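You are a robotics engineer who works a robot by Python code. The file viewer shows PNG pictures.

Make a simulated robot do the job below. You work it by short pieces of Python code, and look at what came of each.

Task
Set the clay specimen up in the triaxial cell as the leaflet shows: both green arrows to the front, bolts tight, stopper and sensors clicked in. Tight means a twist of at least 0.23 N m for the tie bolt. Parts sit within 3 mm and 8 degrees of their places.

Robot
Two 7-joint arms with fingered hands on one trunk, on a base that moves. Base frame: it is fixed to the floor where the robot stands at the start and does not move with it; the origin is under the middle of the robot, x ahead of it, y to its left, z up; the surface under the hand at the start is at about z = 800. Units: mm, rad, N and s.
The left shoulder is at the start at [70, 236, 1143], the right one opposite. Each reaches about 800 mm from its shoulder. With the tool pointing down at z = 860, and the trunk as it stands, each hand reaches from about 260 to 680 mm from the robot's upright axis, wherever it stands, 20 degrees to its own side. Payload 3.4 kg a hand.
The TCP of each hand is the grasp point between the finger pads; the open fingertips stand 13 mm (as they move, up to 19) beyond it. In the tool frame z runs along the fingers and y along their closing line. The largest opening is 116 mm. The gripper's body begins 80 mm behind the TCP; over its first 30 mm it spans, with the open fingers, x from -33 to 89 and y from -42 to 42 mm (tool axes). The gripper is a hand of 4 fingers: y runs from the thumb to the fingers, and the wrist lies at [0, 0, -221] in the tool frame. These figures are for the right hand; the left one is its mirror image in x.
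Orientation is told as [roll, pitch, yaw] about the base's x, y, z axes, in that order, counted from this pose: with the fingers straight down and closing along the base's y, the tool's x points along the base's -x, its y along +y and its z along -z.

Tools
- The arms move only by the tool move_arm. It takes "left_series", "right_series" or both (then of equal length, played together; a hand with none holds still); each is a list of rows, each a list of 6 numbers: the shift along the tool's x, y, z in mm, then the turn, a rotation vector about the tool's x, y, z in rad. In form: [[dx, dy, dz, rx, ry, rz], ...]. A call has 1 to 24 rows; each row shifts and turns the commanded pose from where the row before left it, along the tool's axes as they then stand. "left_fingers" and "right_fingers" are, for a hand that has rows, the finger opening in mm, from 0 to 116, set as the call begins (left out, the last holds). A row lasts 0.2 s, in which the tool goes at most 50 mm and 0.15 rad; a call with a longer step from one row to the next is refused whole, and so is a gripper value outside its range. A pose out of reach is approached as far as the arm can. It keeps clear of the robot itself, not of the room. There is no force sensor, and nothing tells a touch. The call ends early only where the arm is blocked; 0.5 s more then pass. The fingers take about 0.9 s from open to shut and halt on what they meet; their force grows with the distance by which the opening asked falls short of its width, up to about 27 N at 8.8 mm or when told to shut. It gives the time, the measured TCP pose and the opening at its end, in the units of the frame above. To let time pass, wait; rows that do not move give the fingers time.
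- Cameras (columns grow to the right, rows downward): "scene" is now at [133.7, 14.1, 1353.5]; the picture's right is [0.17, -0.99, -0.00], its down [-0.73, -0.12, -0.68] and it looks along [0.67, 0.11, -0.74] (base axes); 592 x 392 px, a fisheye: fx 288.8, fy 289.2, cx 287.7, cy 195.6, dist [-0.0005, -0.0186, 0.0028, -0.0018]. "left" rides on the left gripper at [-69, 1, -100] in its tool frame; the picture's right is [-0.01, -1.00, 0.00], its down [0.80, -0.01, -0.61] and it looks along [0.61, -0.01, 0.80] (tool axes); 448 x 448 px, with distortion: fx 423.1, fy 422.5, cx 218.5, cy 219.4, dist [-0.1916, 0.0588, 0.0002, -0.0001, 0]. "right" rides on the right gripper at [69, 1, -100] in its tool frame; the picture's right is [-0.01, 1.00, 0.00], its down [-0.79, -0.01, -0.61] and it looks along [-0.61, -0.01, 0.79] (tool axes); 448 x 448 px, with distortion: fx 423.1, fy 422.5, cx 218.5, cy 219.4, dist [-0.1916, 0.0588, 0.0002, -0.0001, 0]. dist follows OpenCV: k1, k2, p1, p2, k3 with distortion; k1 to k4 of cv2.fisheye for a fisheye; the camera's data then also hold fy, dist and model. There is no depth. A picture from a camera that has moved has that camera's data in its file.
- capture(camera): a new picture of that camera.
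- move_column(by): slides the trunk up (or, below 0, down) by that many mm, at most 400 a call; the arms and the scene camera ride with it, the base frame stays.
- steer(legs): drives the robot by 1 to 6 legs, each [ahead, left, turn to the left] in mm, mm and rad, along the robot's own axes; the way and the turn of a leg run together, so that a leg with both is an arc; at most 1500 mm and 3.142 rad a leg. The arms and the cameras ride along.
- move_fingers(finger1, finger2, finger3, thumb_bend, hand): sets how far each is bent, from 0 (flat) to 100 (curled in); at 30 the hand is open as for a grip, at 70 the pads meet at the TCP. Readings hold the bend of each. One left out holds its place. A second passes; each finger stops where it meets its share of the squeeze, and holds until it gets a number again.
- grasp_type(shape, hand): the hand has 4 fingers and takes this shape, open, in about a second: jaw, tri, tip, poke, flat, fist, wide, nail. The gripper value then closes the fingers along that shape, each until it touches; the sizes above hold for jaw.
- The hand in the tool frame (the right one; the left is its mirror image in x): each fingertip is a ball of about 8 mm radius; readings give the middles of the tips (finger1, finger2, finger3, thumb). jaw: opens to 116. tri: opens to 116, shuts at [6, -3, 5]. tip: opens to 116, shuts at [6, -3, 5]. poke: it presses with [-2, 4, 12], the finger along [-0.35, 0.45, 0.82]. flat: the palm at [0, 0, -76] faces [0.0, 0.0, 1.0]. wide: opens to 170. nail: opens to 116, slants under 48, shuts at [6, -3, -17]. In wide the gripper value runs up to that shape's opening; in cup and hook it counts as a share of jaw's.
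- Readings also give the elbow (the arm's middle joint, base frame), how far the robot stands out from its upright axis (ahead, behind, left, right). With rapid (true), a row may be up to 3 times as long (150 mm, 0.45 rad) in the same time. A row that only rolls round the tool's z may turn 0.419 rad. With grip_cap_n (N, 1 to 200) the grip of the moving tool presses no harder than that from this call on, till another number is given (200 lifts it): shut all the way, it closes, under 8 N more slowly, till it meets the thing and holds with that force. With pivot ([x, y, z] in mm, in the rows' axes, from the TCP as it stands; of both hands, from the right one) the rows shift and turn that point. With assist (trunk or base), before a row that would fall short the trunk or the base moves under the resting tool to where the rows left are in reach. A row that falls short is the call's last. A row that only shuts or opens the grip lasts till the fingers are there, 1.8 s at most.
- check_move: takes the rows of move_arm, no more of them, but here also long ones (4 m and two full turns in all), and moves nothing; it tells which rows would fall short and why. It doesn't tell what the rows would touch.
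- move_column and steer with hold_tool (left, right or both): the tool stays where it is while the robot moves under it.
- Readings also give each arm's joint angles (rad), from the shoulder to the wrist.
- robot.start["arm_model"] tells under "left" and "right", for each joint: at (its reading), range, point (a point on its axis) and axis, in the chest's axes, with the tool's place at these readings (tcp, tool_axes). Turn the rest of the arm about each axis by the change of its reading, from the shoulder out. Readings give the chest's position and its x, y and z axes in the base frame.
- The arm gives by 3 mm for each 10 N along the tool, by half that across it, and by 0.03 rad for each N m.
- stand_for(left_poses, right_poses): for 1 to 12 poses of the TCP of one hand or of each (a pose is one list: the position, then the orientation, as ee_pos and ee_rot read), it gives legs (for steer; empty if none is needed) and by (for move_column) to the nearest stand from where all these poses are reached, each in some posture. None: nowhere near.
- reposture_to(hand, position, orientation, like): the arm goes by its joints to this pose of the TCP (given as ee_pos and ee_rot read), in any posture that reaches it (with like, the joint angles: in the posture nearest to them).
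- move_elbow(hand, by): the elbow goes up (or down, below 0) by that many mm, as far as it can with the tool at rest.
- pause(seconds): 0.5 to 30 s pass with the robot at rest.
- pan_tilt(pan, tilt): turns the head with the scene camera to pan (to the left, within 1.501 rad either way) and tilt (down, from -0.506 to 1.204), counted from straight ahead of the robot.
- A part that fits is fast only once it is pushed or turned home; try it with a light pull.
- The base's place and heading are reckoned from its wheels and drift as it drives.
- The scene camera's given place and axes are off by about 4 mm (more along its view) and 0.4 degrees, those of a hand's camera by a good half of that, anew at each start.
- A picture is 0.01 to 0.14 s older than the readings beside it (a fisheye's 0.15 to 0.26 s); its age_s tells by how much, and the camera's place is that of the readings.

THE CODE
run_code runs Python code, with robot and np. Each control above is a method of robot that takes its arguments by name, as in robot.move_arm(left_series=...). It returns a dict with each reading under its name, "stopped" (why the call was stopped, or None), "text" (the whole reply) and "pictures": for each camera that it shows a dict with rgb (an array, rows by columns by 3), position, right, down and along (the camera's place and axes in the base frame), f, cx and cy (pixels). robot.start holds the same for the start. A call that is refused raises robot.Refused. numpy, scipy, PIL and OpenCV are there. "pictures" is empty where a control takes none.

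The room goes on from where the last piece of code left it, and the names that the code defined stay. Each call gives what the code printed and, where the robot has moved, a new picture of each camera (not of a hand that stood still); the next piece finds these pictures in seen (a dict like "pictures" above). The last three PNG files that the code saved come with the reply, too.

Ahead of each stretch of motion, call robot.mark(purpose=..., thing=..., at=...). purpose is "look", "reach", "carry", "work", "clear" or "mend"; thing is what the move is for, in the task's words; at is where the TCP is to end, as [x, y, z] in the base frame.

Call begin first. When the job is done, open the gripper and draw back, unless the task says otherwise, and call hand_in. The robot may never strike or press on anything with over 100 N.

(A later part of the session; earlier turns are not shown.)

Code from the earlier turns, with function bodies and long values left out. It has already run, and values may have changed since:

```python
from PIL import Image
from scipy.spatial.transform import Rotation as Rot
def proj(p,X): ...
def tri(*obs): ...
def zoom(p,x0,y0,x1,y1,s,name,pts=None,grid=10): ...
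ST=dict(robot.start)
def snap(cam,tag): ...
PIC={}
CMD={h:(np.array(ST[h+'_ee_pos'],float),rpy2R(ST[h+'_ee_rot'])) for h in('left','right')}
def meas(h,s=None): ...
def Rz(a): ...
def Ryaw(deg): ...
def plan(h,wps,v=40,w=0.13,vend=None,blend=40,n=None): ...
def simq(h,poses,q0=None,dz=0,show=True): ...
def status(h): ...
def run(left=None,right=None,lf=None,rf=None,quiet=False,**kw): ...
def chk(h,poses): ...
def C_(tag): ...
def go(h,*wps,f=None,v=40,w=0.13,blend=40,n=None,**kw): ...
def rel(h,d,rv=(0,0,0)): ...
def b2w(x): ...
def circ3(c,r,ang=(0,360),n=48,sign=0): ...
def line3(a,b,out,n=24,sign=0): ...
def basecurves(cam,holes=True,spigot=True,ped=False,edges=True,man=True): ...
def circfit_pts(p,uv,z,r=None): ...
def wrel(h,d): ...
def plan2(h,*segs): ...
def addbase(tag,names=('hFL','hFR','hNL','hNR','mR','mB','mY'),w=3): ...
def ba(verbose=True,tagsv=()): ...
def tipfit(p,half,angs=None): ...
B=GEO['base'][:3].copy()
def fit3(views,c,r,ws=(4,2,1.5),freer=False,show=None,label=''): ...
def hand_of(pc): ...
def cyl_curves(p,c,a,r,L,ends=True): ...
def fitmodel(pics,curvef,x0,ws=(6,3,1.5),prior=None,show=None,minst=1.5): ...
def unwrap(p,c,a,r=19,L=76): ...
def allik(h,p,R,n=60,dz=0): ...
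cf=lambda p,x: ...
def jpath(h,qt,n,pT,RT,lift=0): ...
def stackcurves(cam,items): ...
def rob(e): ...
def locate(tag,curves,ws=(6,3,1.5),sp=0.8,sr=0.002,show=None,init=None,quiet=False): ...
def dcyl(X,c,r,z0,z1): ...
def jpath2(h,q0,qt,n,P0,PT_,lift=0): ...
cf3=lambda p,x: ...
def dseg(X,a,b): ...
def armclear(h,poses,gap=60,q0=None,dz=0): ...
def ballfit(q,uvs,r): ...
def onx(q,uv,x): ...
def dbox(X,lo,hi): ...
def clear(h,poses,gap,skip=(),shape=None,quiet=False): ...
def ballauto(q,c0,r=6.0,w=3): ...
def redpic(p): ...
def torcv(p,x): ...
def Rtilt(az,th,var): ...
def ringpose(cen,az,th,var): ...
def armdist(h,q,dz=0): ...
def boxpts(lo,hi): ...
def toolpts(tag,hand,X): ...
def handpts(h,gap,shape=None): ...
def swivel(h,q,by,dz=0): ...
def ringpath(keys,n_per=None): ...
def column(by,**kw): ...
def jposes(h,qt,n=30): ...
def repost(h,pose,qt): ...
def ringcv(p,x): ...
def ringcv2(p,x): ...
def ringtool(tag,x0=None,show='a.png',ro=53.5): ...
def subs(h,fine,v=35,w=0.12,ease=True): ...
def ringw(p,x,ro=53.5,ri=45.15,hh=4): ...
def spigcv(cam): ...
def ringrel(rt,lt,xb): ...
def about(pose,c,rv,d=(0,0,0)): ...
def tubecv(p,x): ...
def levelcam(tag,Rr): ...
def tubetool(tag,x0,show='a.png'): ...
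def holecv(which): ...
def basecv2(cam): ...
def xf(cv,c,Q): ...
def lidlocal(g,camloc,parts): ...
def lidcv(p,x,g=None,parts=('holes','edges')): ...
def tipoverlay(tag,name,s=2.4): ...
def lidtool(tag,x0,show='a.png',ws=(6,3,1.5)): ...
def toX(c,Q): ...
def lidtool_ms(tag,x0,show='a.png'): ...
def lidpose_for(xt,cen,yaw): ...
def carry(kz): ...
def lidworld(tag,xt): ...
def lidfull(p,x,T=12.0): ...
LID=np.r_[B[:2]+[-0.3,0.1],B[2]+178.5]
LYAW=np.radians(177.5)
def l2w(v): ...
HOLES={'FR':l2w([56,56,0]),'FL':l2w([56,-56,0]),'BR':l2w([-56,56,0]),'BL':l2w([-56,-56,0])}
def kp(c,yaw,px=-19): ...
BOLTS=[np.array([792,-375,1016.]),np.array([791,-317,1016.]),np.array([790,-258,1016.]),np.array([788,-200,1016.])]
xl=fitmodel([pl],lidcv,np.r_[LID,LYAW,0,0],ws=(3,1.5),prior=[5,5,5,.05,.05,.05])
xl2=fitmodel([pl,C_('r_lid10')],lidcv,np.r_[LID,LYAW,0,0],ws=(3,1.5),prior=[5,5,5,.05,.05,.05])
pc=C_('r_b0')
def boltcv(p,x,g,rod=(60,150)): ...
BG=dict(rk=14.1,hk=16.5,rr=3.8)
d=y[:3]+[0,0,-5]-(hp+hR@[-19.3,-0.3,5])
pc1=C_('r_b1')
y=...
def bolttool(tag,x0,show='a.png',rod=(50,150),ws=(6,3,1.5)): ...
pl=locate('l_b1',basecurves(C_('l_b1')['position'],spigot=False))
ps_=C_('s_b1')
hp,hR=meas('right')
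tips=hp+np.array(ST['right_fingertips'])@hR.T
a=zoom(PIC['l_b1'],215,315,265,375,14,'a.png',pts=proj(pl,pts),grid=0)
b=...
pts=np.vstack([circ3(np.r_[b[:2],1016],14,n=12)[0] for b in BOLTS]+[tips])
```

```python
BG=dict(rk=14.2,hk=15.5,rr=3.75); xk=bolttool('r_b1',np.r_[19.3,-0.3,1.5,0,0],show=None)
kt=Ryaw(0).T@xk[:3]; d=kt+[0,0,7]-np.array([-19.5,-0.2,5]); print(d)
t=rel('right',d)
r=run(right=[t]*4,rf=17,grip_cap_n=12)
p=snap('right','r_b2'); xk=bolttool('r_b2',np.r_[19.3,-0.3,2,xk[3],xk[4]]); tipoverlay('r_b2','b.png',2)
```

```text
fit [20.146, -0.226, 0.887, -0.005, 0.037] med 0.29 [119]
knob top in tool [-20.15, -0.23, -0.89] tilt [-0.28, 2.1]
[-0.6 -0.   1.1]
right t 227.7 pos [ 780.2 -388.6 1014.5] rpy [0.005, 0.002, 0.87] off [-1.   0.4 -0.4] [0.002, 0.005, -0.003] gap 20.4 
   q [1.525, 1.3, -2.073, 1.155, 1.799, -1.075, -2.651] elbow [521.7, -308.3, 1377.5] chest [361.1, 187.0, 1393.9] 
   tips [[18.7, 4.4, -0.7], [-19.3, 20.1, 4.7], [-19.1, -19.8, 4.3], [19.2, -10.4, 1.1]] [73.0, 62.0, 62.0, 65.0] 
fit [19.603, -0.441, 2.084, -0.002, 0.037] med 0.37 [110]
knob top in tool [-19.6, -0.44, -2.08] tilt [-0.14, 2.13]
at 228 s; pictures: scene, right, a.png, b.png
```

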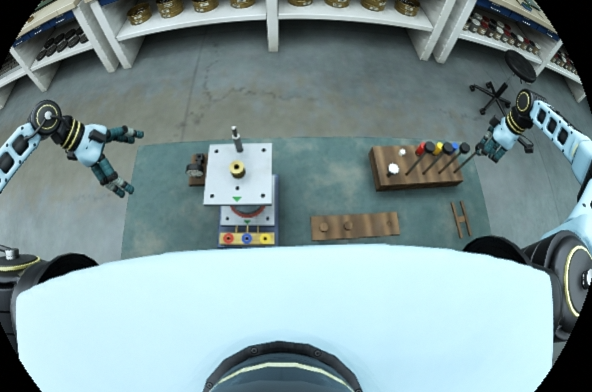

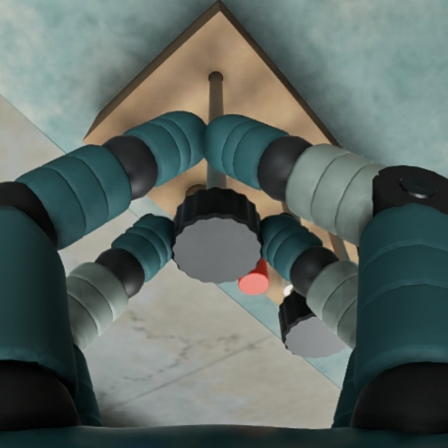

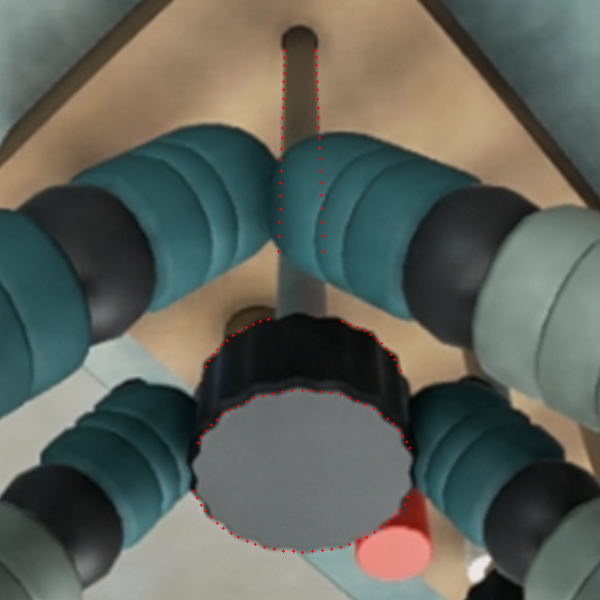

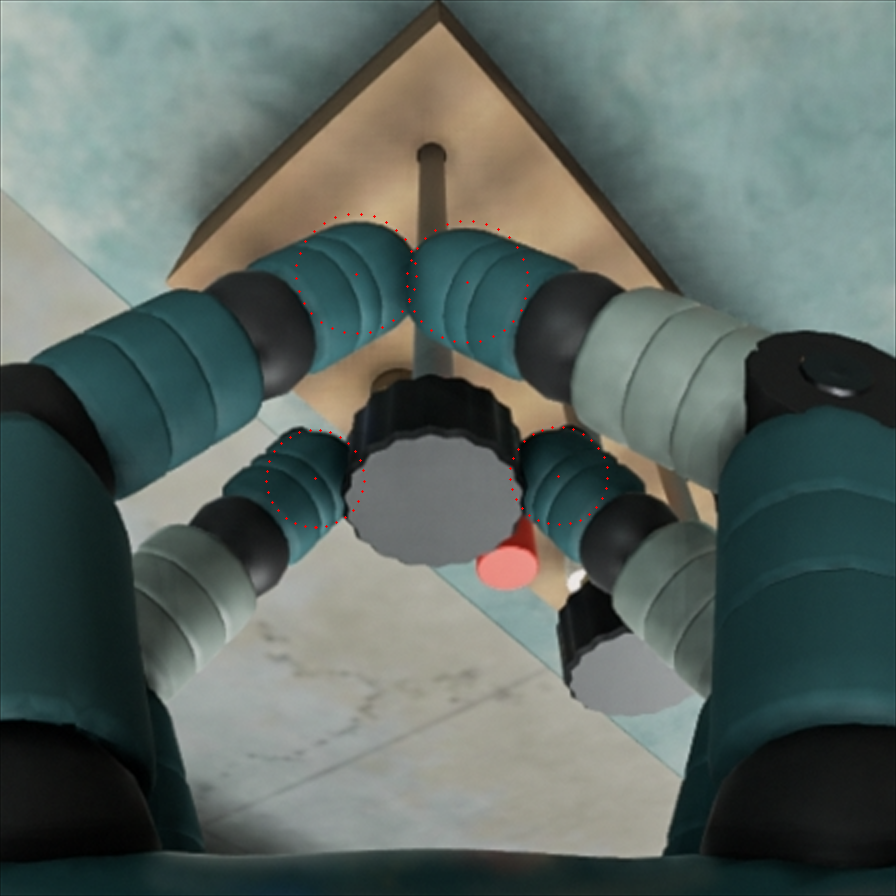

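```python
def kpath(keys,sm=4,px=-19):
    out=[]
    for (c0,a0),(c1,a1) in zip(keys[:-1],keys[1:]):
        k=int(max(np.linalg.norm(np.array(c1)-c0)/8,abs(a1-a0)/2))+1
        out+=[np.r_[np.array(c0)+(np.array(c1)-c0)*t,a0+(a1-a0)*t] for t in (np.arange(k)+1)/k]
    A=np.array(out); n=len(A); A=np.array([A[i-min(sm,i,n-1-i):i+min(sm,i,n-1-i)+1].mean(0) for i in range(n)])
    return [kp(a[:3],a[3],px) for a in A]
def knobcmd(h='right',px=-19): return CMD[h][0]+CMD[h][1]@[px,0,5]
c0=knobcmd(); hh=HOLES['FL']
lift=[wrel('right',[0,0,z]) for z in (4,14,30,50,72)]
keep=CMD['right']; CMD['right']=lift[-1]
fine=kpath([(c0+[0,0,72],50),(c0+[-40,15,125],52),(np.array([715,-200,1215.]),72),(np.array([670,100,1245.]),122),(np.r_[hh[0]-12,hh[1]-50,1240.],146),(np.r_[hh[:2],1232.],150)])
ps=subs('right',fine,v=46,w=0.14); CMD['right']=keep
print(len(ps)); S=simq('right',lift+ps)
tipp=np.array([a[0]+a[1]@[-19,0,212] for a in ps]); print(tipp.round().tolist())
armclear('right',ps,20); chk('right',lift[-1:]+ps)
```

```text
19
   0 [ 781.2 -389.  1018.9] [1.54, 1.3, -2.07, 1.16, 1.79, -1.08, -2.64] err 0.0 elbow [ 521. -307. 1377.]
   6 [ 743.7 -366.7 1139.2] [1.85, 1.61, -1.95, 1.57, 1.56, -1.48, -2.54] err 0.0 elbow [ 443. -324. 1388.]
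   12 [ 700.1 -124.5 1229.4] [1.99, 1.49, -1.79, 2.3, 1.73, -1.7, -2.3] err 0.0 elbow [ 471. -321. 1408.]
   18 [ 684.4  140.6 1248.5] [1.96, 0.52, -1.66, 2.13, 1.91, -1.49, -2.25] err 0.0 elbow [ 659. -163. 1486.]
   23 [ 706.2  323.  1237. ] [1.87, -0.16, -1.63, 1.44, 1.88, -1.5, -2.61] err 0.0 elbow [ 680.   19. 1471.]
[[779.0, -369.0, 894.0], [755.0, -352.0, 927.0], [743.0, -315.0, 950.0], [733.0, -275.0, 970.0], [724.0, -235.0, 990.0], [715.0, -194.0, 1006.0], [707.0, -150.0, 1013.0], [701.0, -106.0, 1017.0], [694.0, -62.0, 1022.0], [688.0, -18.0, 1026.0], [681.0, 26.0, 1031.0], [675.0, 69.0, 1035.0], [671.0, 112.0, 1037.0], [672.0, 155.0, 1036.0], [674.0, 198.0, 1035.0], [676.0, 241.0, 1034.0], [680.0, 284.0, 1032.0], [686.0, 318.0, 1027.0], [690.0, 332.0, 1025.0]]
right leaflet clearance (199, 'hand', 12) max ik err 0.0 end q [1.89, -0.16, -1.65, 1.44, 1.9, -1.49, -2.62] elbow [ 679.   20. 1475.]
check: every row is in reach
right fingertips at the last pose, as now bent (base frame): [[721.0, 310.0, 1237.0], [680.0, 315.0, 1232.0], [700.0, 350.0, 1232.0], [728.0, 322.0, 1235.0]]
at 228 s; pictures: scene
```

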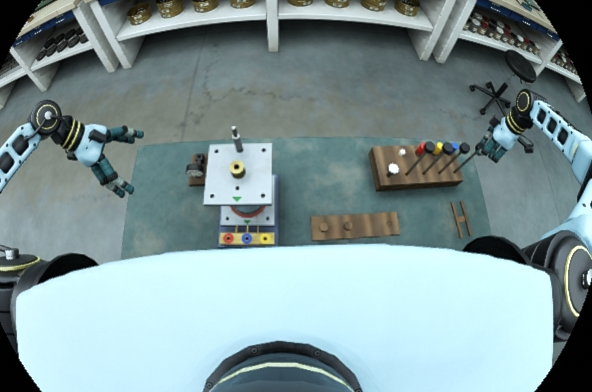

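```python
robot.mark(purpose='carry',thing='tie bolt',at=[float(a) for a in kp(np.r_[hh[:2],1030],150)[0]])
r=run(right=lift)
p=snap('right','r_b3'); snap('left','l_b3'); snap('scene','s_b3')
zoom(p,185,40,250,130,10,'a.png',grid=10); zoom(PIC['s_b3'],415,115,505,200,10,'b.png',grid=0); zoom(PIC['l_b3'],210,260,280,400,8,'c.png',grid=0)
```

```text
right t 229.4 pos [ 780.1 -387.8 1086.4] rpy [0.003, 0.002, 0.871] off [-1.1  1.2 -0.5] [0.0, 0.004, -0.002] gap 20.5 
   q [1.679, 1.414, -1.976, 1.286, 1.674, -1.29, -2.595] elbow [492.8, -315.2, 1389.4] chest [361.0, 186.9, 1393.9] 
   tips [[19.0, 5.2, -1.6], [-19.3, 20.1, 4.7], [-19.1, -19.8, 4.3], [19.2, -10.4, 1.1]] [73.0, 62.0, 62.0, 65.0]
at 229 s; pictures: scene, right, a.png, b.png, c.png
```

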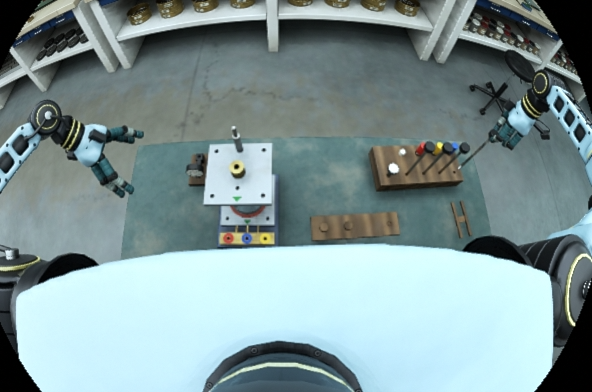

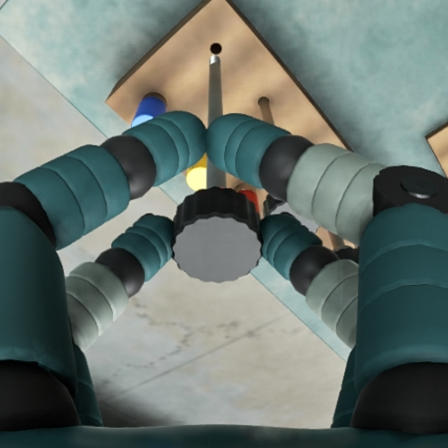

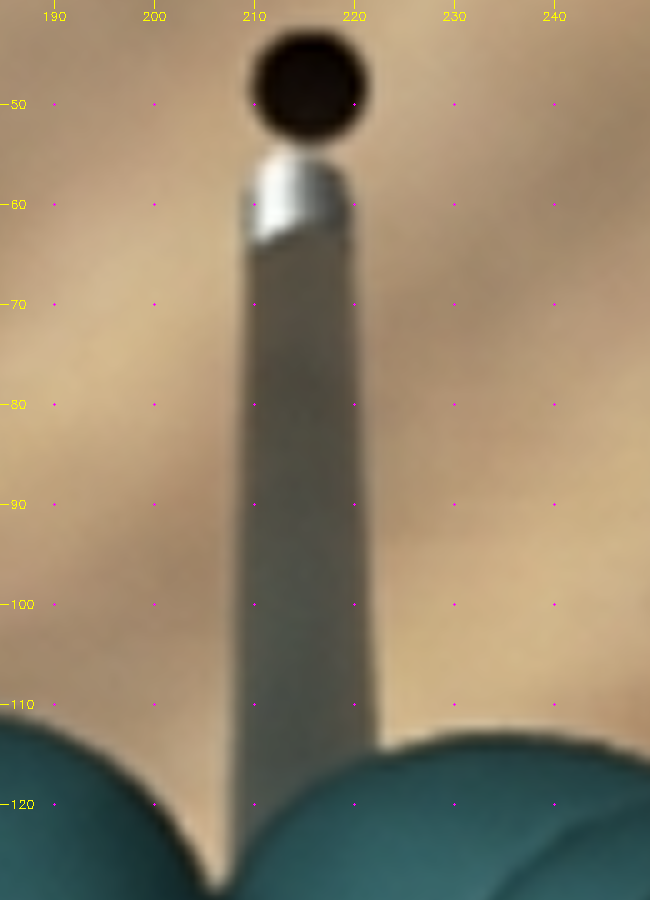

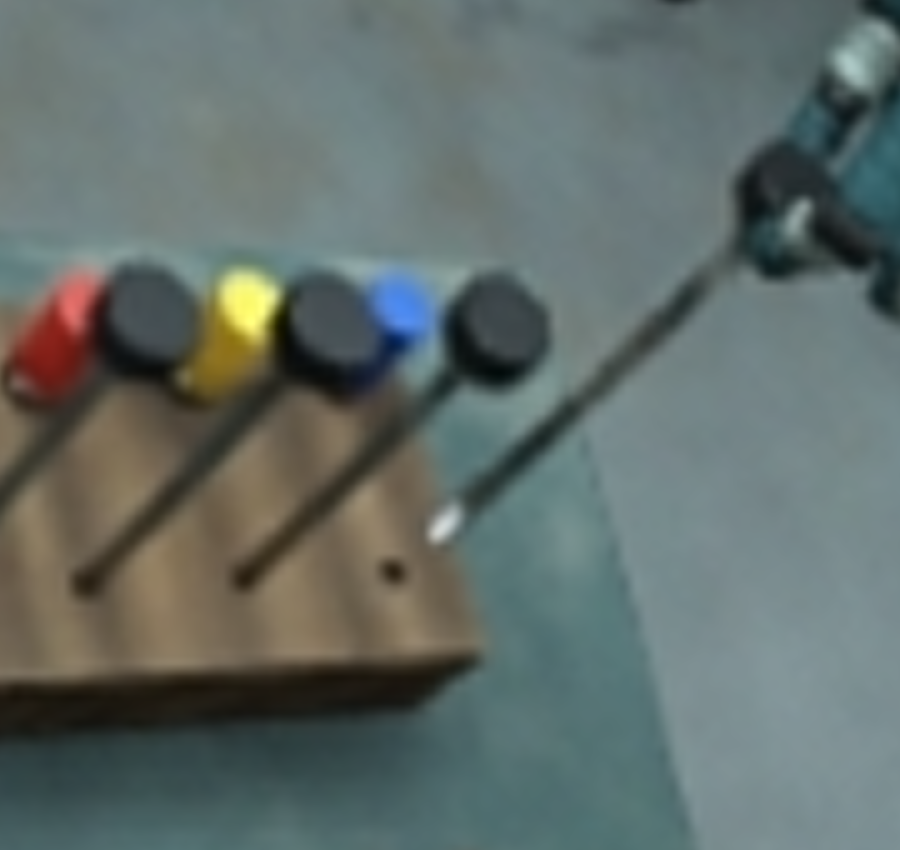

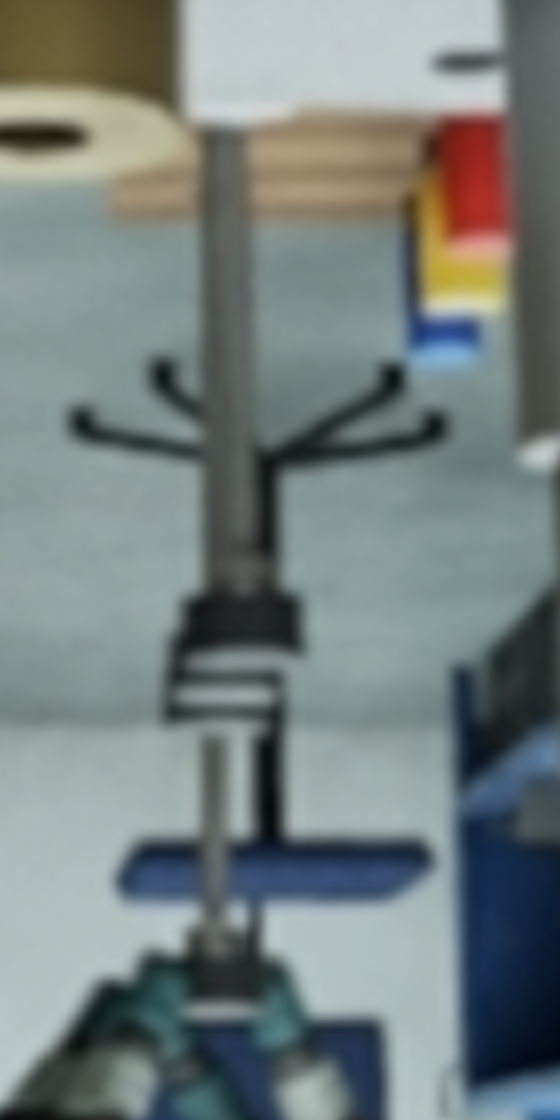

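```python
r=run(right=ps)
p=snap('right','r_b4'); snap('left','l_b4'); snap('scene','s_b4')
pl=locate('l_b4',basecurves(C_('l_b4')['position'],spigot=False))
zoom(p,0,0,448,224,2.4,'a.png',grid=0); zoom(PIC['l_b4'],100,190,190,330,8,'b.png',grid=10)
```

```text
right t 234.7 pos [ 707.9  324.2 1235. ] rpy [-0.002, -0.001, 2.62] off [ 1.7  1.2 -2. ] [0.002, -0.0, 0.002] gap 21.1 
   q [1.866, -0.143, -1.62, 1.47, 1.868, -1.508, -2.601] elbow [683.7, 17.5, 1462.9] chest [360.9, 190.0, 1391.6] 
   tips [[18.9, 3.5, -0.6], [-19.3, 20.1, 4.7], [-19.1, -19.8, 4.3], [19.8, -9.9, 0.2]] [73.0, 62.0, 62.0, 65.0] 
l_b4 located: pn [-0.78, -0.5, 0.7] [-0.5  1.7 -1. ] inliers 185 / 188 rms 0.19
at 235 s; pictures: scene, right, a.png, b.png
```

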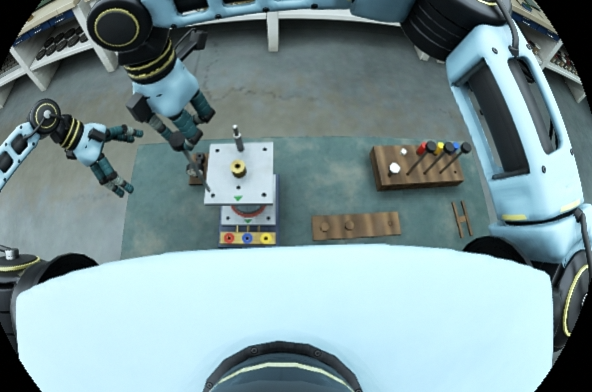

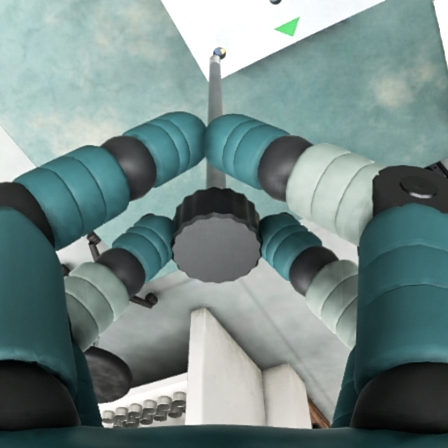

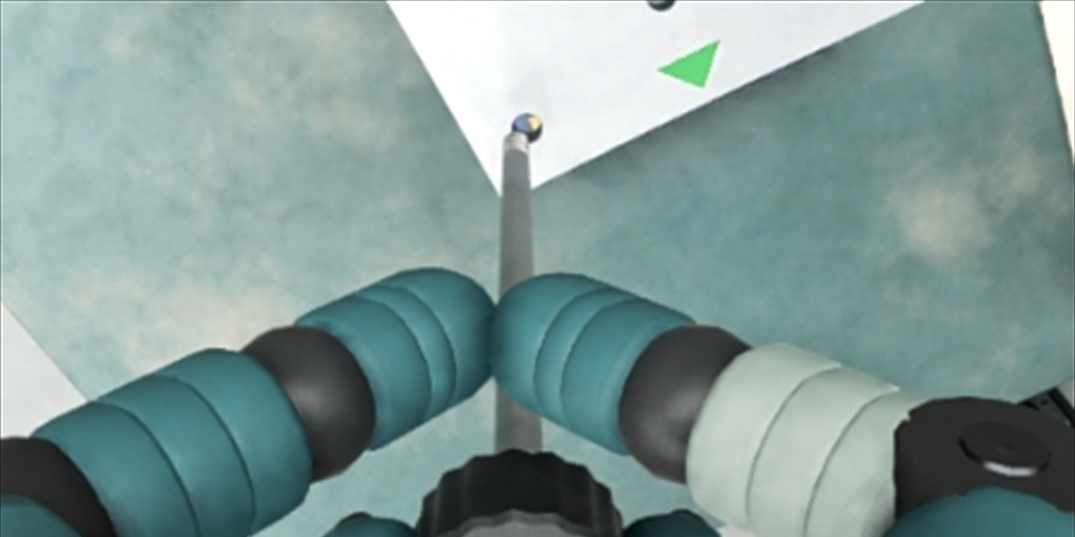

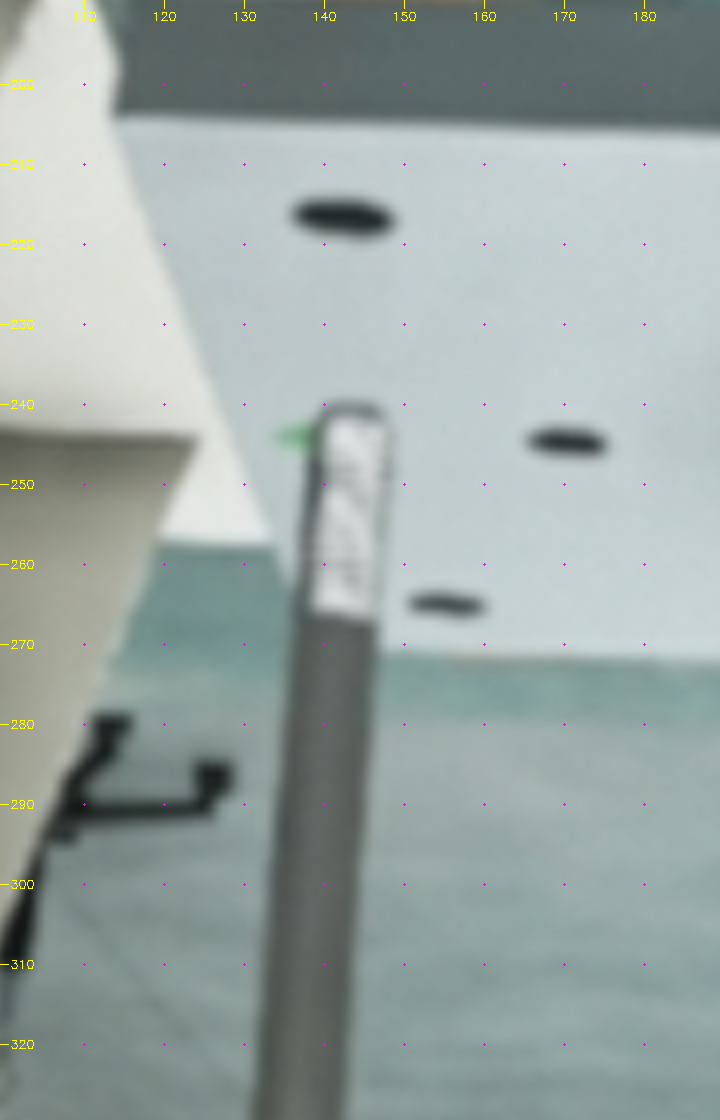

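```python
XL=np.r_[B[:2]+[-0.7,0.3],B[2]+178.45,np.radians(177.52),0,0]
def setlid(x):
    global XL,LID,LYAW,HOLES,VENT
    XL=np.array(x); LID=XL[:3]; LYAW=XL[3]; HOLES={'FR':l2w([56,56,0]),'FL':l2w([56,-56,0]),'BR':l2w([-56,56,0]),'BL':l2w([-56,-56,0])}; VENT=l2w([38.25,0,0])
setlid(XL)
BH={'FR':b2w([-56,-56,0]),'FL':b2w([-56,56,0]),'BR':b2w([56,-56,0]),'BL':b2w([56,56,0])}
print({k:(HOLES[k]-BH[k]).round(2).tolist() for k in BH})
def lidcurves(cam,skip=()):
    cv=lidcv({'position':np.array(cam)},XL,None,('edges',))+[circ3(HOLES[k],4.4,n=16,sign=1) for k in HOLES if k not in skip]+[circ3(VENT,4.5,n=16,sign=1)]
    return cv
def bolt2(p,x,g):
    """x: tip (3), tilt (2)"""
    Q=Rot.from_rotvec([x[3],x[4],0]).as_matrix(); cl=Q.T@(p['position']-x[:3]); az=np.degrees(np.arctan2(cl[1],cl[0])); pp={'position':cl}; Ln=g['L']; Z=lambda z:np.array([0,0,z])
    if p['cam']=='right':
        cv=cyl_curves(pp,Z(55),[0,0,1],g['rr'],60,ends=False)+[circ3(Z(g['Lt']),g['rr'],(az-55,az+55),n=10,sign=1),circ3(Z(Ln),g['rk'],(az-70,az+70),n=20,sign=-1),circ3(Z(Ln),g['rk'],(az+110,az+250),n=20)]
    else:
        lo,hi=g.get('span',(25,115)); cv=cyl_curves(pp,Z((lo+hi)/2),[0,0,1],g['rr'],hi-lo,ends=False)
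        if g.get('tipvis',True):
            cv.append(line3(Z(g['Lt'])+Rz(np.radians(az))@[g['rr']*.9,-2,0],Z(g['Lt'])+Rz(np.radians(az))@[g['rr']*.9,2,0],Z(1),n=6,sign=-1))
            if g.get('end',True): cv.append(line3(Rz(np.radians(az))@[2.5,-1.5,0],Rz(np.radians(az))@[2.5,1.5,0],Z(-1),n=6,sign=1))
    return xf(cv,x[:3],Q)
pl=locate('l_b4',basecurves(C_('l_b4')['position'],spigot=False)+lidcurves(C_('l_b4')['position']))
pr=locate('r_b4',lidcurves(C_('r_b4')['position'],skip=('FL',)),show='c.png')
BG.update(L=214.,Lt=21.)
hp,hR=hand_of(pr); k0=hp+hR@[-19.6,-0.4,-2]; t0=np.r_[691,333,k0[2]-214]; 
tp=tri([(pl,[143.2,240]),(pr,[214.5,58])]) if False else t0
y=fitmodel([pl,pr],lambda p,y:bolt2(p,y[:5],dict(BG,rr=y[5],L=y[6],Lt=y[7])),np.r_[t0,0,0,3.75,214,21],ws=(8,5,3,1.5),prior=[5,5,5,.03,.03,.5,5,5],show='a.png')
print('tip-hole',y[:3]-HOLES['FL'],'tilt',np.degrees(y[3:5]))
```

```text
{'FR': [-0.42, -0.01, 178.45], 'FL': [-1.01, 0.02, 178.45], 'BR': [-0.39, 0.58, 178.45], 'BL': [-0.98, 0.61, 178.45]}
l_b4 located: pn [-0.39, -0.75, 1.02] [ 0.4  2.5 -1.2] inliers 332 / 340 rms 0.22
r_b4 located: pn [0.3, 0.61, 0.16] [ 1.2 -0.5 -0.9] inliers 45 / 45 rms 0.11
fit [692.937, 334.645, 1025.67, 0.004, -0.016, 3.755, 210.459, 20.413] med 0.23 [51, 88]
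tip-hole [ 3.6  2.  20.5] tilt [ 0.2 -0.9]
at 235 s; pictures: c.png, a.png
```

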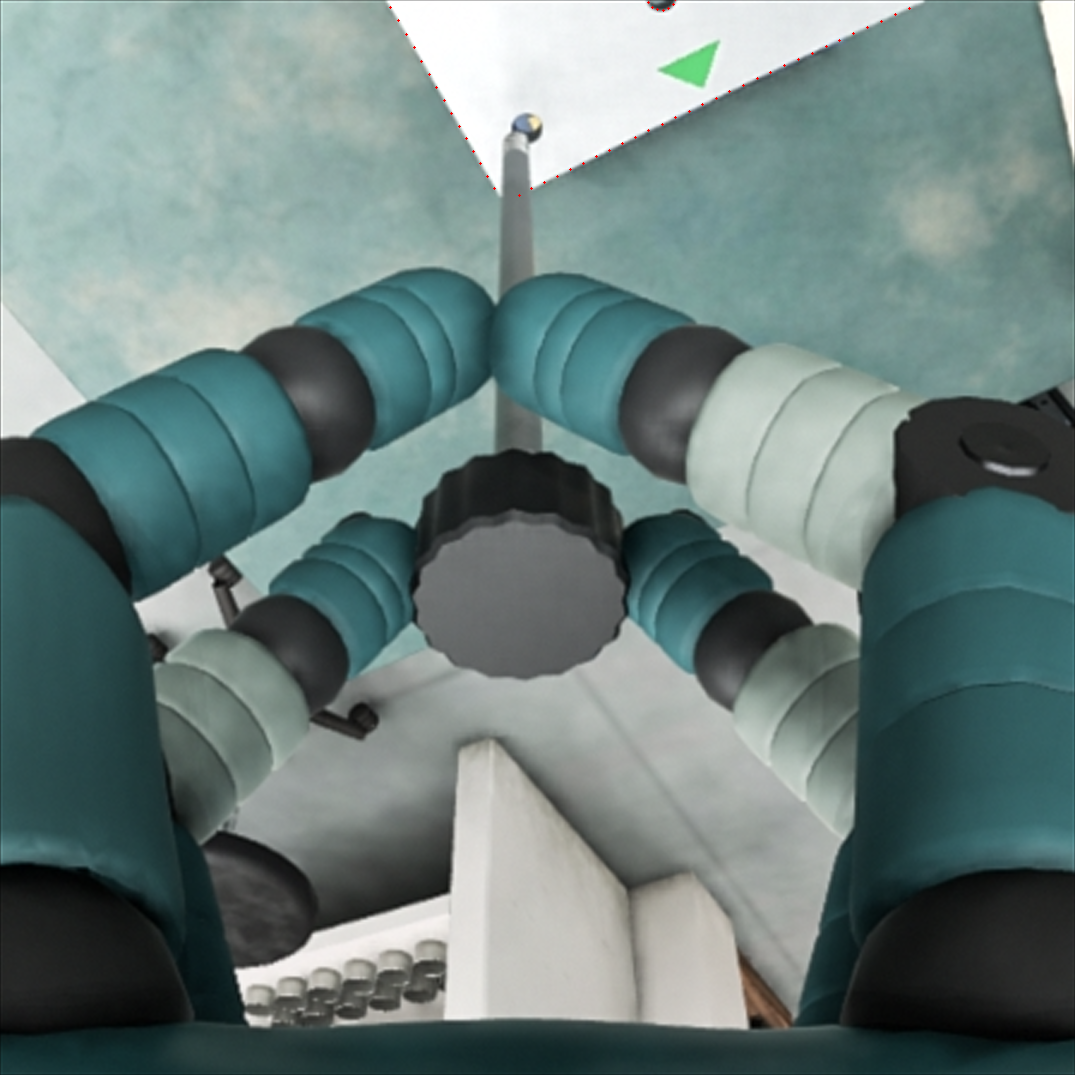

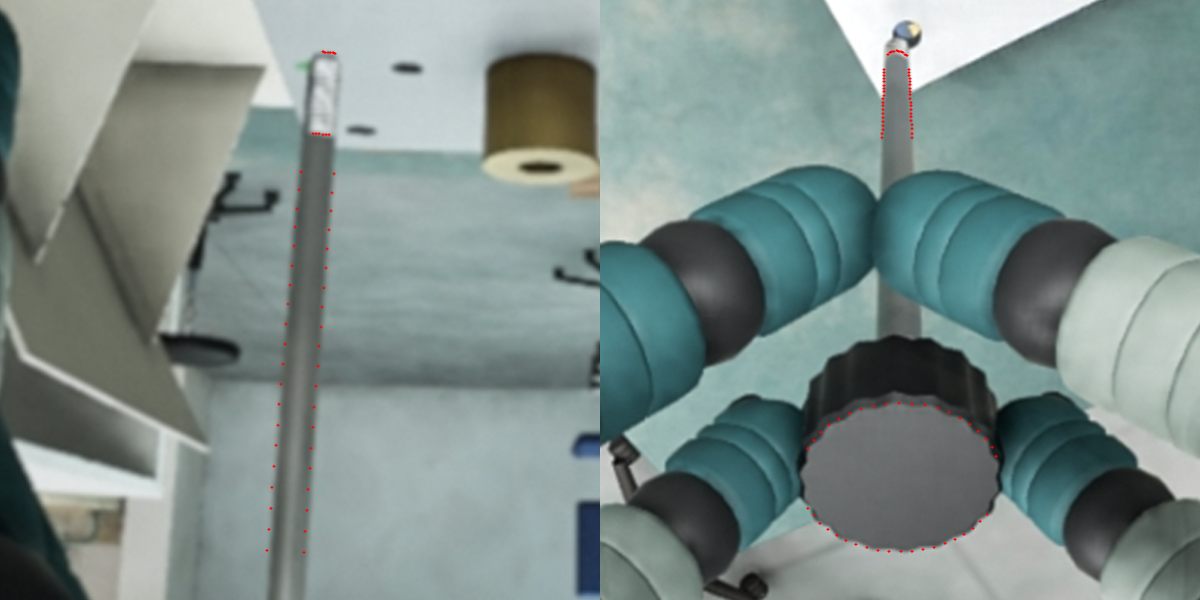

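```python
BG.update(rr=3.75,L=211.,Lt=20.4)
yl_=fitmodel([pl],lambda p,y:bolt2(p,y[:5],dict(BG,rr=y[5],Lt=y[6])),np.r_[691.5,334.6,1025.7,0,-0.005,3.75,20.4],ws=(5,3,1.5),prior=[5,.01,5,.0001,.03,.5,5],show='a.png')
print('left: tip-hole',yl_[:3]-HOLES['FL'],np.degrees(yl_[3:5]))
yr_=fitmodel([pr],lambda p,y:bolt2(p,y[:5],dict(BG,rr=y[5],L=y[6])),np.r_[692.9,334.6,1025.7,0,-0.01,3.75,211],ws=(3,1.5),prior=[5,5,.01,.03,.03,.5,5])
print('right: tip-hole',yr_[:3]-HOLES['FL'],np.degrees(yr_[3:5]))
pts=np.vstack([proj(pr,circ3(HOLES['FL'],4.4,n=24)[0])]+[proj(pr,c[0]) for c in bolt2(pr,yr_[:5],dict(BG,rr=yr_[5],L=yr_[6]))]+[proj(pr,circ3(yr_[:3],3.75,n=24)[0])])
zoom(PIC['r_b4'],195,38,240,93,18,'b.png',pts=pts,grid=0)
```

```text
fit [692.147, 334.6, 1025.593, 0.0, -0.001, 3.853, 20.421] med 0.08 [52]
left: tip-hole [ 2.8  1.9 20.4] [ 0.  -0.1]
fit [692.087, 335.115, 1025.7, 0.003, -0.016, 3.793, 209.284] med 0.19 [89]
right: tip-hole [ 2.8  2.4 20.5] [ 0.2 -0.9]
at 235 s; pictures: a.png, b.png
```

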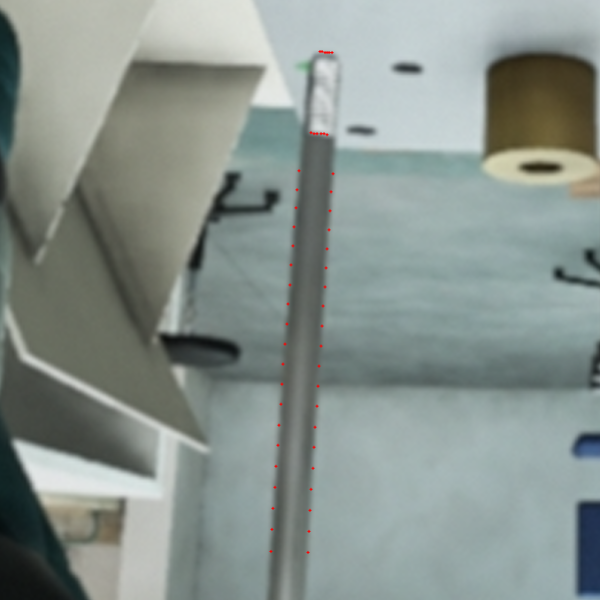

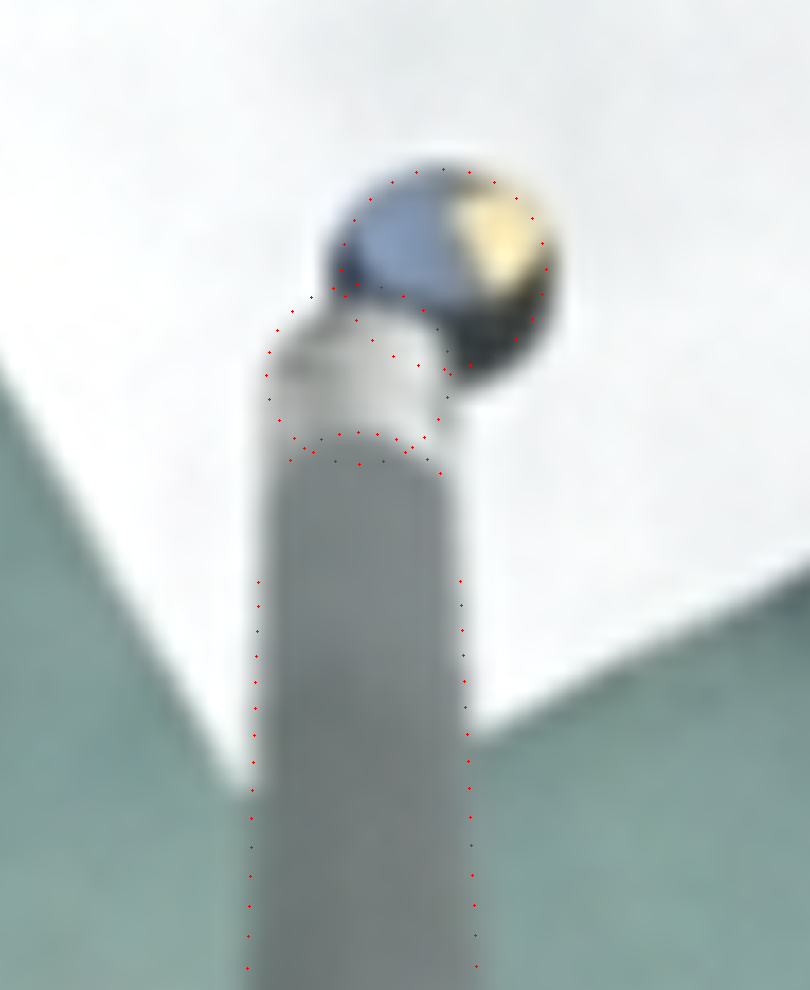

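```python
BG.update(rr=3.82,L=210.,Lt=20.4)
import io,contextlib
def quiet(f,*a,**k):
    with contextlib.redirect_stdout(io.StringIO()): return f(*a,**k)
def boltpose(n,hole,tip0,show='a.png',span=(25,115),end=True):
    lt,rt='l_'+n,'r_'+n; snap('left',lt); snap('right',rt)
    pl=quiet(locate,lt,basecurves(C_(lt)['position'],spigot=False)+lidcurves(C_(lt)['position']))
    pr=quiet(locate,rt,lidcurves(C_(rt)['position'],skip=(hole,)))
    g=dict(BG,span=span,end=end)
    a=quiet(fitmodel,[pl],lambda p,y:bolt2(p,y,g),np.r_[tip0,0,0],ws=(8,5,3,1.5),prior=[5,.01,5,.0001,.03])
    b=quiet(fitmodel,[pr],lambda p,y:bolt2(p,y[:5],dict(g,L=y[5])),np.r_[a[:3],0,0,BG['L']],ws=(6,3,1.5),prior=[5,5,.01,.03,.03,5])
    a=fitmodel([pl],lambda p,y:bolt2(p,y,g),np.r_[a[0],b[1],a[2:]],ws=(3,1.5),prior=[5,.01,5,.0001,.03],show=show)
    b=fitmodel([pr],lambda p,y:bolt2(p,y[:5],dict(g,L=y[5])),np.r_[b[:2],a[2],b[3:]],ws=(3,1.5),prior=[5,5,.01,.03,.03,5])
    def lat(p,c): v=(c-p['position'])[:2]; v/=np.linalg.norm(v); return np.array([-v[1],v[0]]),v
    (n1,_),(n2,v2)=lat(pl,a[:3]),lat(pr,b[:3])
    A=np.array([n1,n2,0.5*v2]); tip=np.linalg.lstsq(A,[n1@a[:2],n2@b[:2],0.5*v2@b[:2]],rcond=None)[0]
    ax=lambda y:np.array([y[4],-y[3]]); A=np.array([n1,n2,0.25*v2]); lean=np.linalg.lstsq(A,[n1@ax(a),n2@ax(b),0.25*v2@ax(b)],rcond=None)[0]
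    tip=np.r_[tip,a[2]]; print('tip-hole: left',a[:3]-HOLES[hole],'right',b[:3]-HOLES[hole],'=>',(tip-HOLES[hole]).round(2).tolist(),'lean',lean.round(4).tolist())
    zoom(PIC[rt],190,30,245,95,12,'b.png',pts=np.vstack([proj(pr,circ3(HOLES[hole],4.8,n=24)[0]),proj(pr,circ3(tip,3.8,n=24)[0])]),grid=0)
    return tip,lean
def boltfix(tip,lean,hole,z,want=None):
    """hand pose that brings the tip over the hole at height z above the lid, leaning toward the base's hole"""
    want=(HOLES[hole]-BH[hole])[:2]/178.5*0.6 if want is None else want; dl=want-lean
    c=CMD['right'][0]+(tip-meas('right')[0]); aim=HOLES[hole]+np.r_[0.3*(BH[hole]-HOLES[hole])[:2],z]
    return about(CMD['right'],c,[-dl[1],dl[0],0],aim-tip)
tip=HOLES['FL']+[2.8,2.3,20.4]; lean=np.array([-0.0035,-0.010])
t=boltfix(tip,lean,'FL',3.); go('right',t,n=3)
tip,lean=boltpose('b5','FL',HOLES['FL']+[0.3,0,3],end=False)
```

```text
right t 235.9 pos [ 706.6  323.7 1219.1] rpy [0.009, 0.005, 2.618] off [ 2.9  0.9 -0.6] [-0.0, 0.0, -0.0] gap 21.1 
   q [1.857, -0.15, -1.66, 1.487, 1.862, -1.477, -2.59] elbow [681.1, 19.0, 1463.7] chest [360.9, 190.1, 1391.9] 
   tips [[18.9, 3.5, -0.6], [-19.3, 20.1, 4.7], [-19.1, -19.8, 4.3], [19.8, -9.9, 0.2]] [73.0, 62.0, 62.0, 65.0] 
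fit [688.907, 332.017, 1009.224, -0.0, 0.001] med 0.05 [45]
fit [688.948, 332.056, 1009.224, -0.008, -0.012, 209.176] med 0.14 [89]
tip-hole: left [-0.4 -0.7  4. ] right [-0.4 -0.6  4. ] => [-0.4, -0.61, 4.03] lean [0.0002, 0.0009]
at 236 s; pictures: scene, right, a.png, b.png
```

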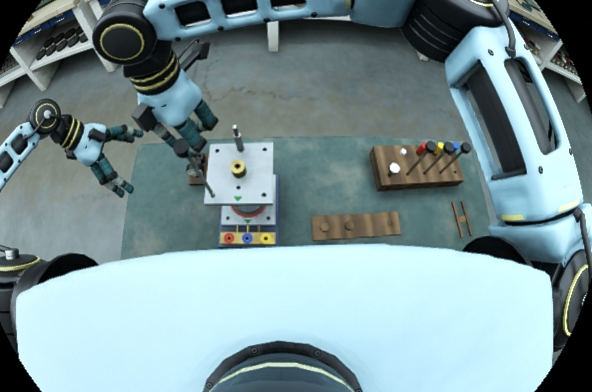

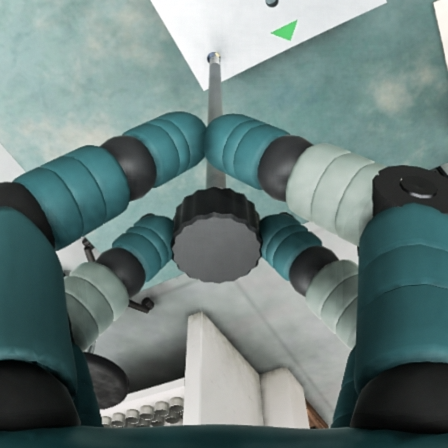

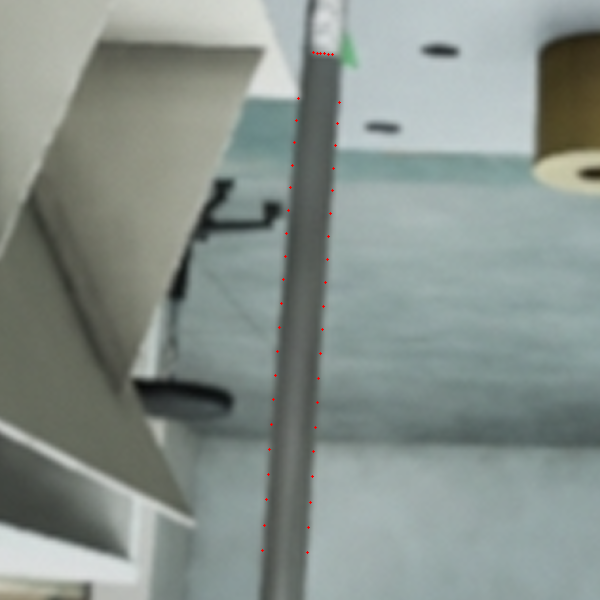

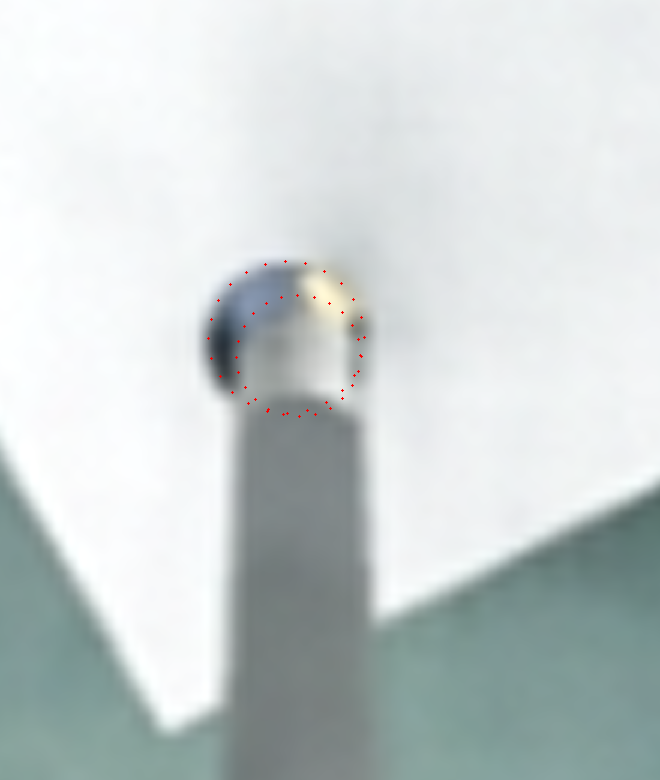

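```python
t=boltfix(tip,lean,'FL',1.5)
rows=[t]+[(t[0]+[0,0,-z],t[1]) for z in (4,10,20)]
r=run(right=rows,quiet=True)
snap('left','l_b6'); zoom(PIC['l_b6'],100,170,190,280,8,'a.png',grid=0); p=snap('right','r_b6'); xk=bolttool('r_b6',xk,show=None,rod=(120,170)); status('right')
```

```text
fit [20.099, -0.523, 1.222, -0.006, 0.024] med 0.36 [120]
knob top in tool [-20.1, -0.52, -1.22] tilt [-0.33, 1.39]
right t 237.3 pos [ 704.3  324.8 1195.7] rpy [0.009, 0.005, 2.618] off [ 0.6  1.6 -1.5] [-0.001, 0.004, -0.0] gap 21.1 
   q [1.817, -0.157, -1.693, 1.492, 1.826, -1.442, -2.58] elbow [683.0, 20.1, 1453.0] chest [361.0, 190.2, 1391.9] 
   tips [[18.9, 3.5, -0.6], [-19.3, 20.1, 4.7], [-19.1, -19.8, 4.3], [19.8, -9.9, 0.2]] [73.0, 62.0, 62.0, 65.0]
at 237 s; pictures: scene, right, a.png
```

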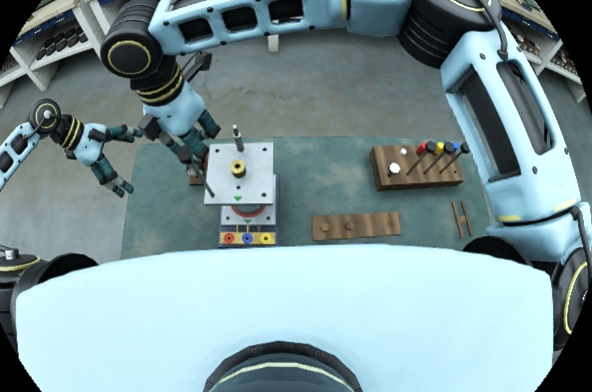

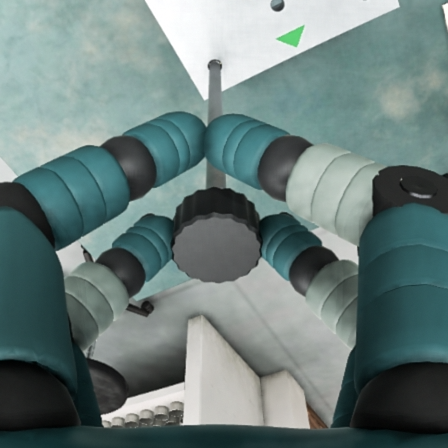

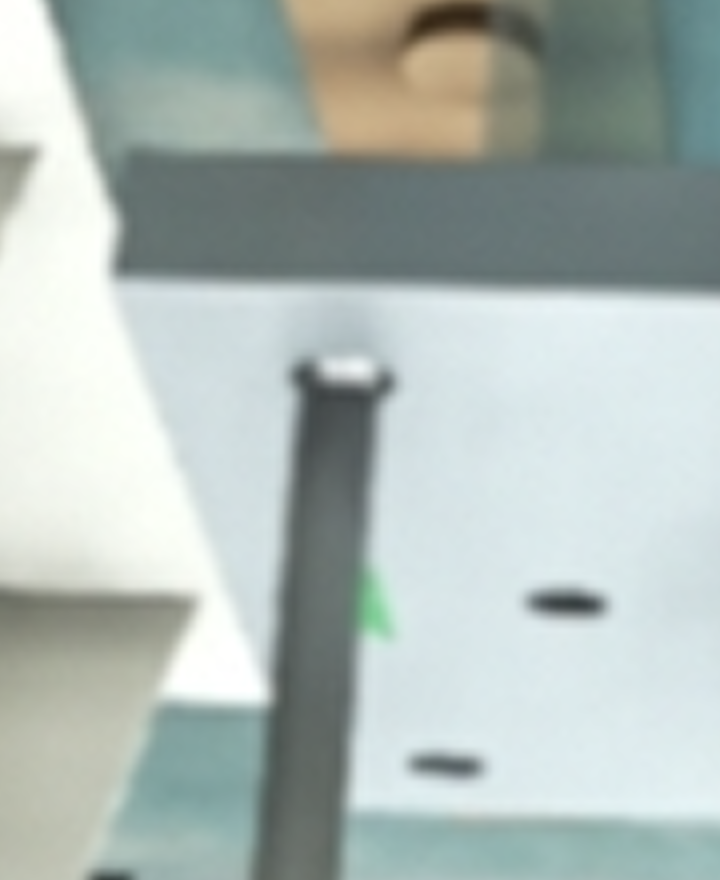

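```python
ps=plan('right',[wrel('right',[0,0,-153])],v=20); clear('right',ps,20)
r=run(right=ps)
snap('left','l_b7'); p=snap('right','r_b7'); snap('scene','s_b7')
pl=locate('l_b7',basecurves(C_('l_b7')['position'],spigot=False))
xl=fitmodel([pl],lidcv,XL,ws=(3,1.5),prior=[5,5,5,.05,.05,.05]); print('lid by left',xl[:3]-B,np.degrees(xl[3:]).round(2).tolist())
def lowfit(pl,hole,z0,span=(25,105),show='b.png',end=True):
    top=HOLES[hole]; g=dict(BG,span=span,end=end)
    def cv(p,y):
        a=(np.r_[top[0]+y[2],top[1],top[2]]-np.r_[y[0],y[1],z0]); a/=a[2]; return bolt2(p,np.r_[y[0],y[1],z0,-a[1],a[0]],g)
    y=fitmodel([pl],cv,np.r_[BH[hole][:2],0],ws=(8,5,3,1.5),prior=[5,5,1],show=show); print('tip - base hole',(y[:2]-BH[hole][:2]).round(2).tolist(),'at lid',round(y[2],2)); return y
y=lowfit(pl,'FL',B[2]+7)
zoom(PIC['l_b7'],135,30,195,110,12,'a.png',grid=0,pts=proj(pl,circ3(BH['FL'],4.5,n=20)[0]))
```

```text
clearance {'bush': (16, 8), 'tube': (38, 8), 'lid': (25, 8)}
right t 239.6 pos [ 702.8  322.8 1042.7] rpy [0.009, 0.005, 2.618] off [-0.9 -0.4 -1.5] [-0.001, 0.004, -0.0] gap 21.1 
   q [1.555, -0.239, -1.963, 1.4, 1.623, -1.192, -2.566] elbow [684.7, 38.1, 1380.2] chest [362.2, 190.9, 1392.8] 
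   tips [[18.9, 3.5, -0.6], [-19.3, 20.1, 4.7], [-19.1, -19.8, 4.3], [19.8, -9.9, 0.2]] [73.0, 62.0, 62.0, 65.0] 
l_b7 located: pn [-0.8, -0.51, 0.67] [-0.5  1.5 -0.8] inliers 180 / 183 rms 0.19
fit [743.255, 270.118, 1003.303, 3.1, -0.007, -0.002] med 0.18 [121]
lid by left [ -0.3  -3.9 176.6] [177.62, -0.38, -0.12]
fit [693.751, 329.58, -1.162] med 0.11 [46]
tip - base hole [3.42, -3.08] at lid -1.16
at 240 s; pictures: scene, right, b.png, a.png
```

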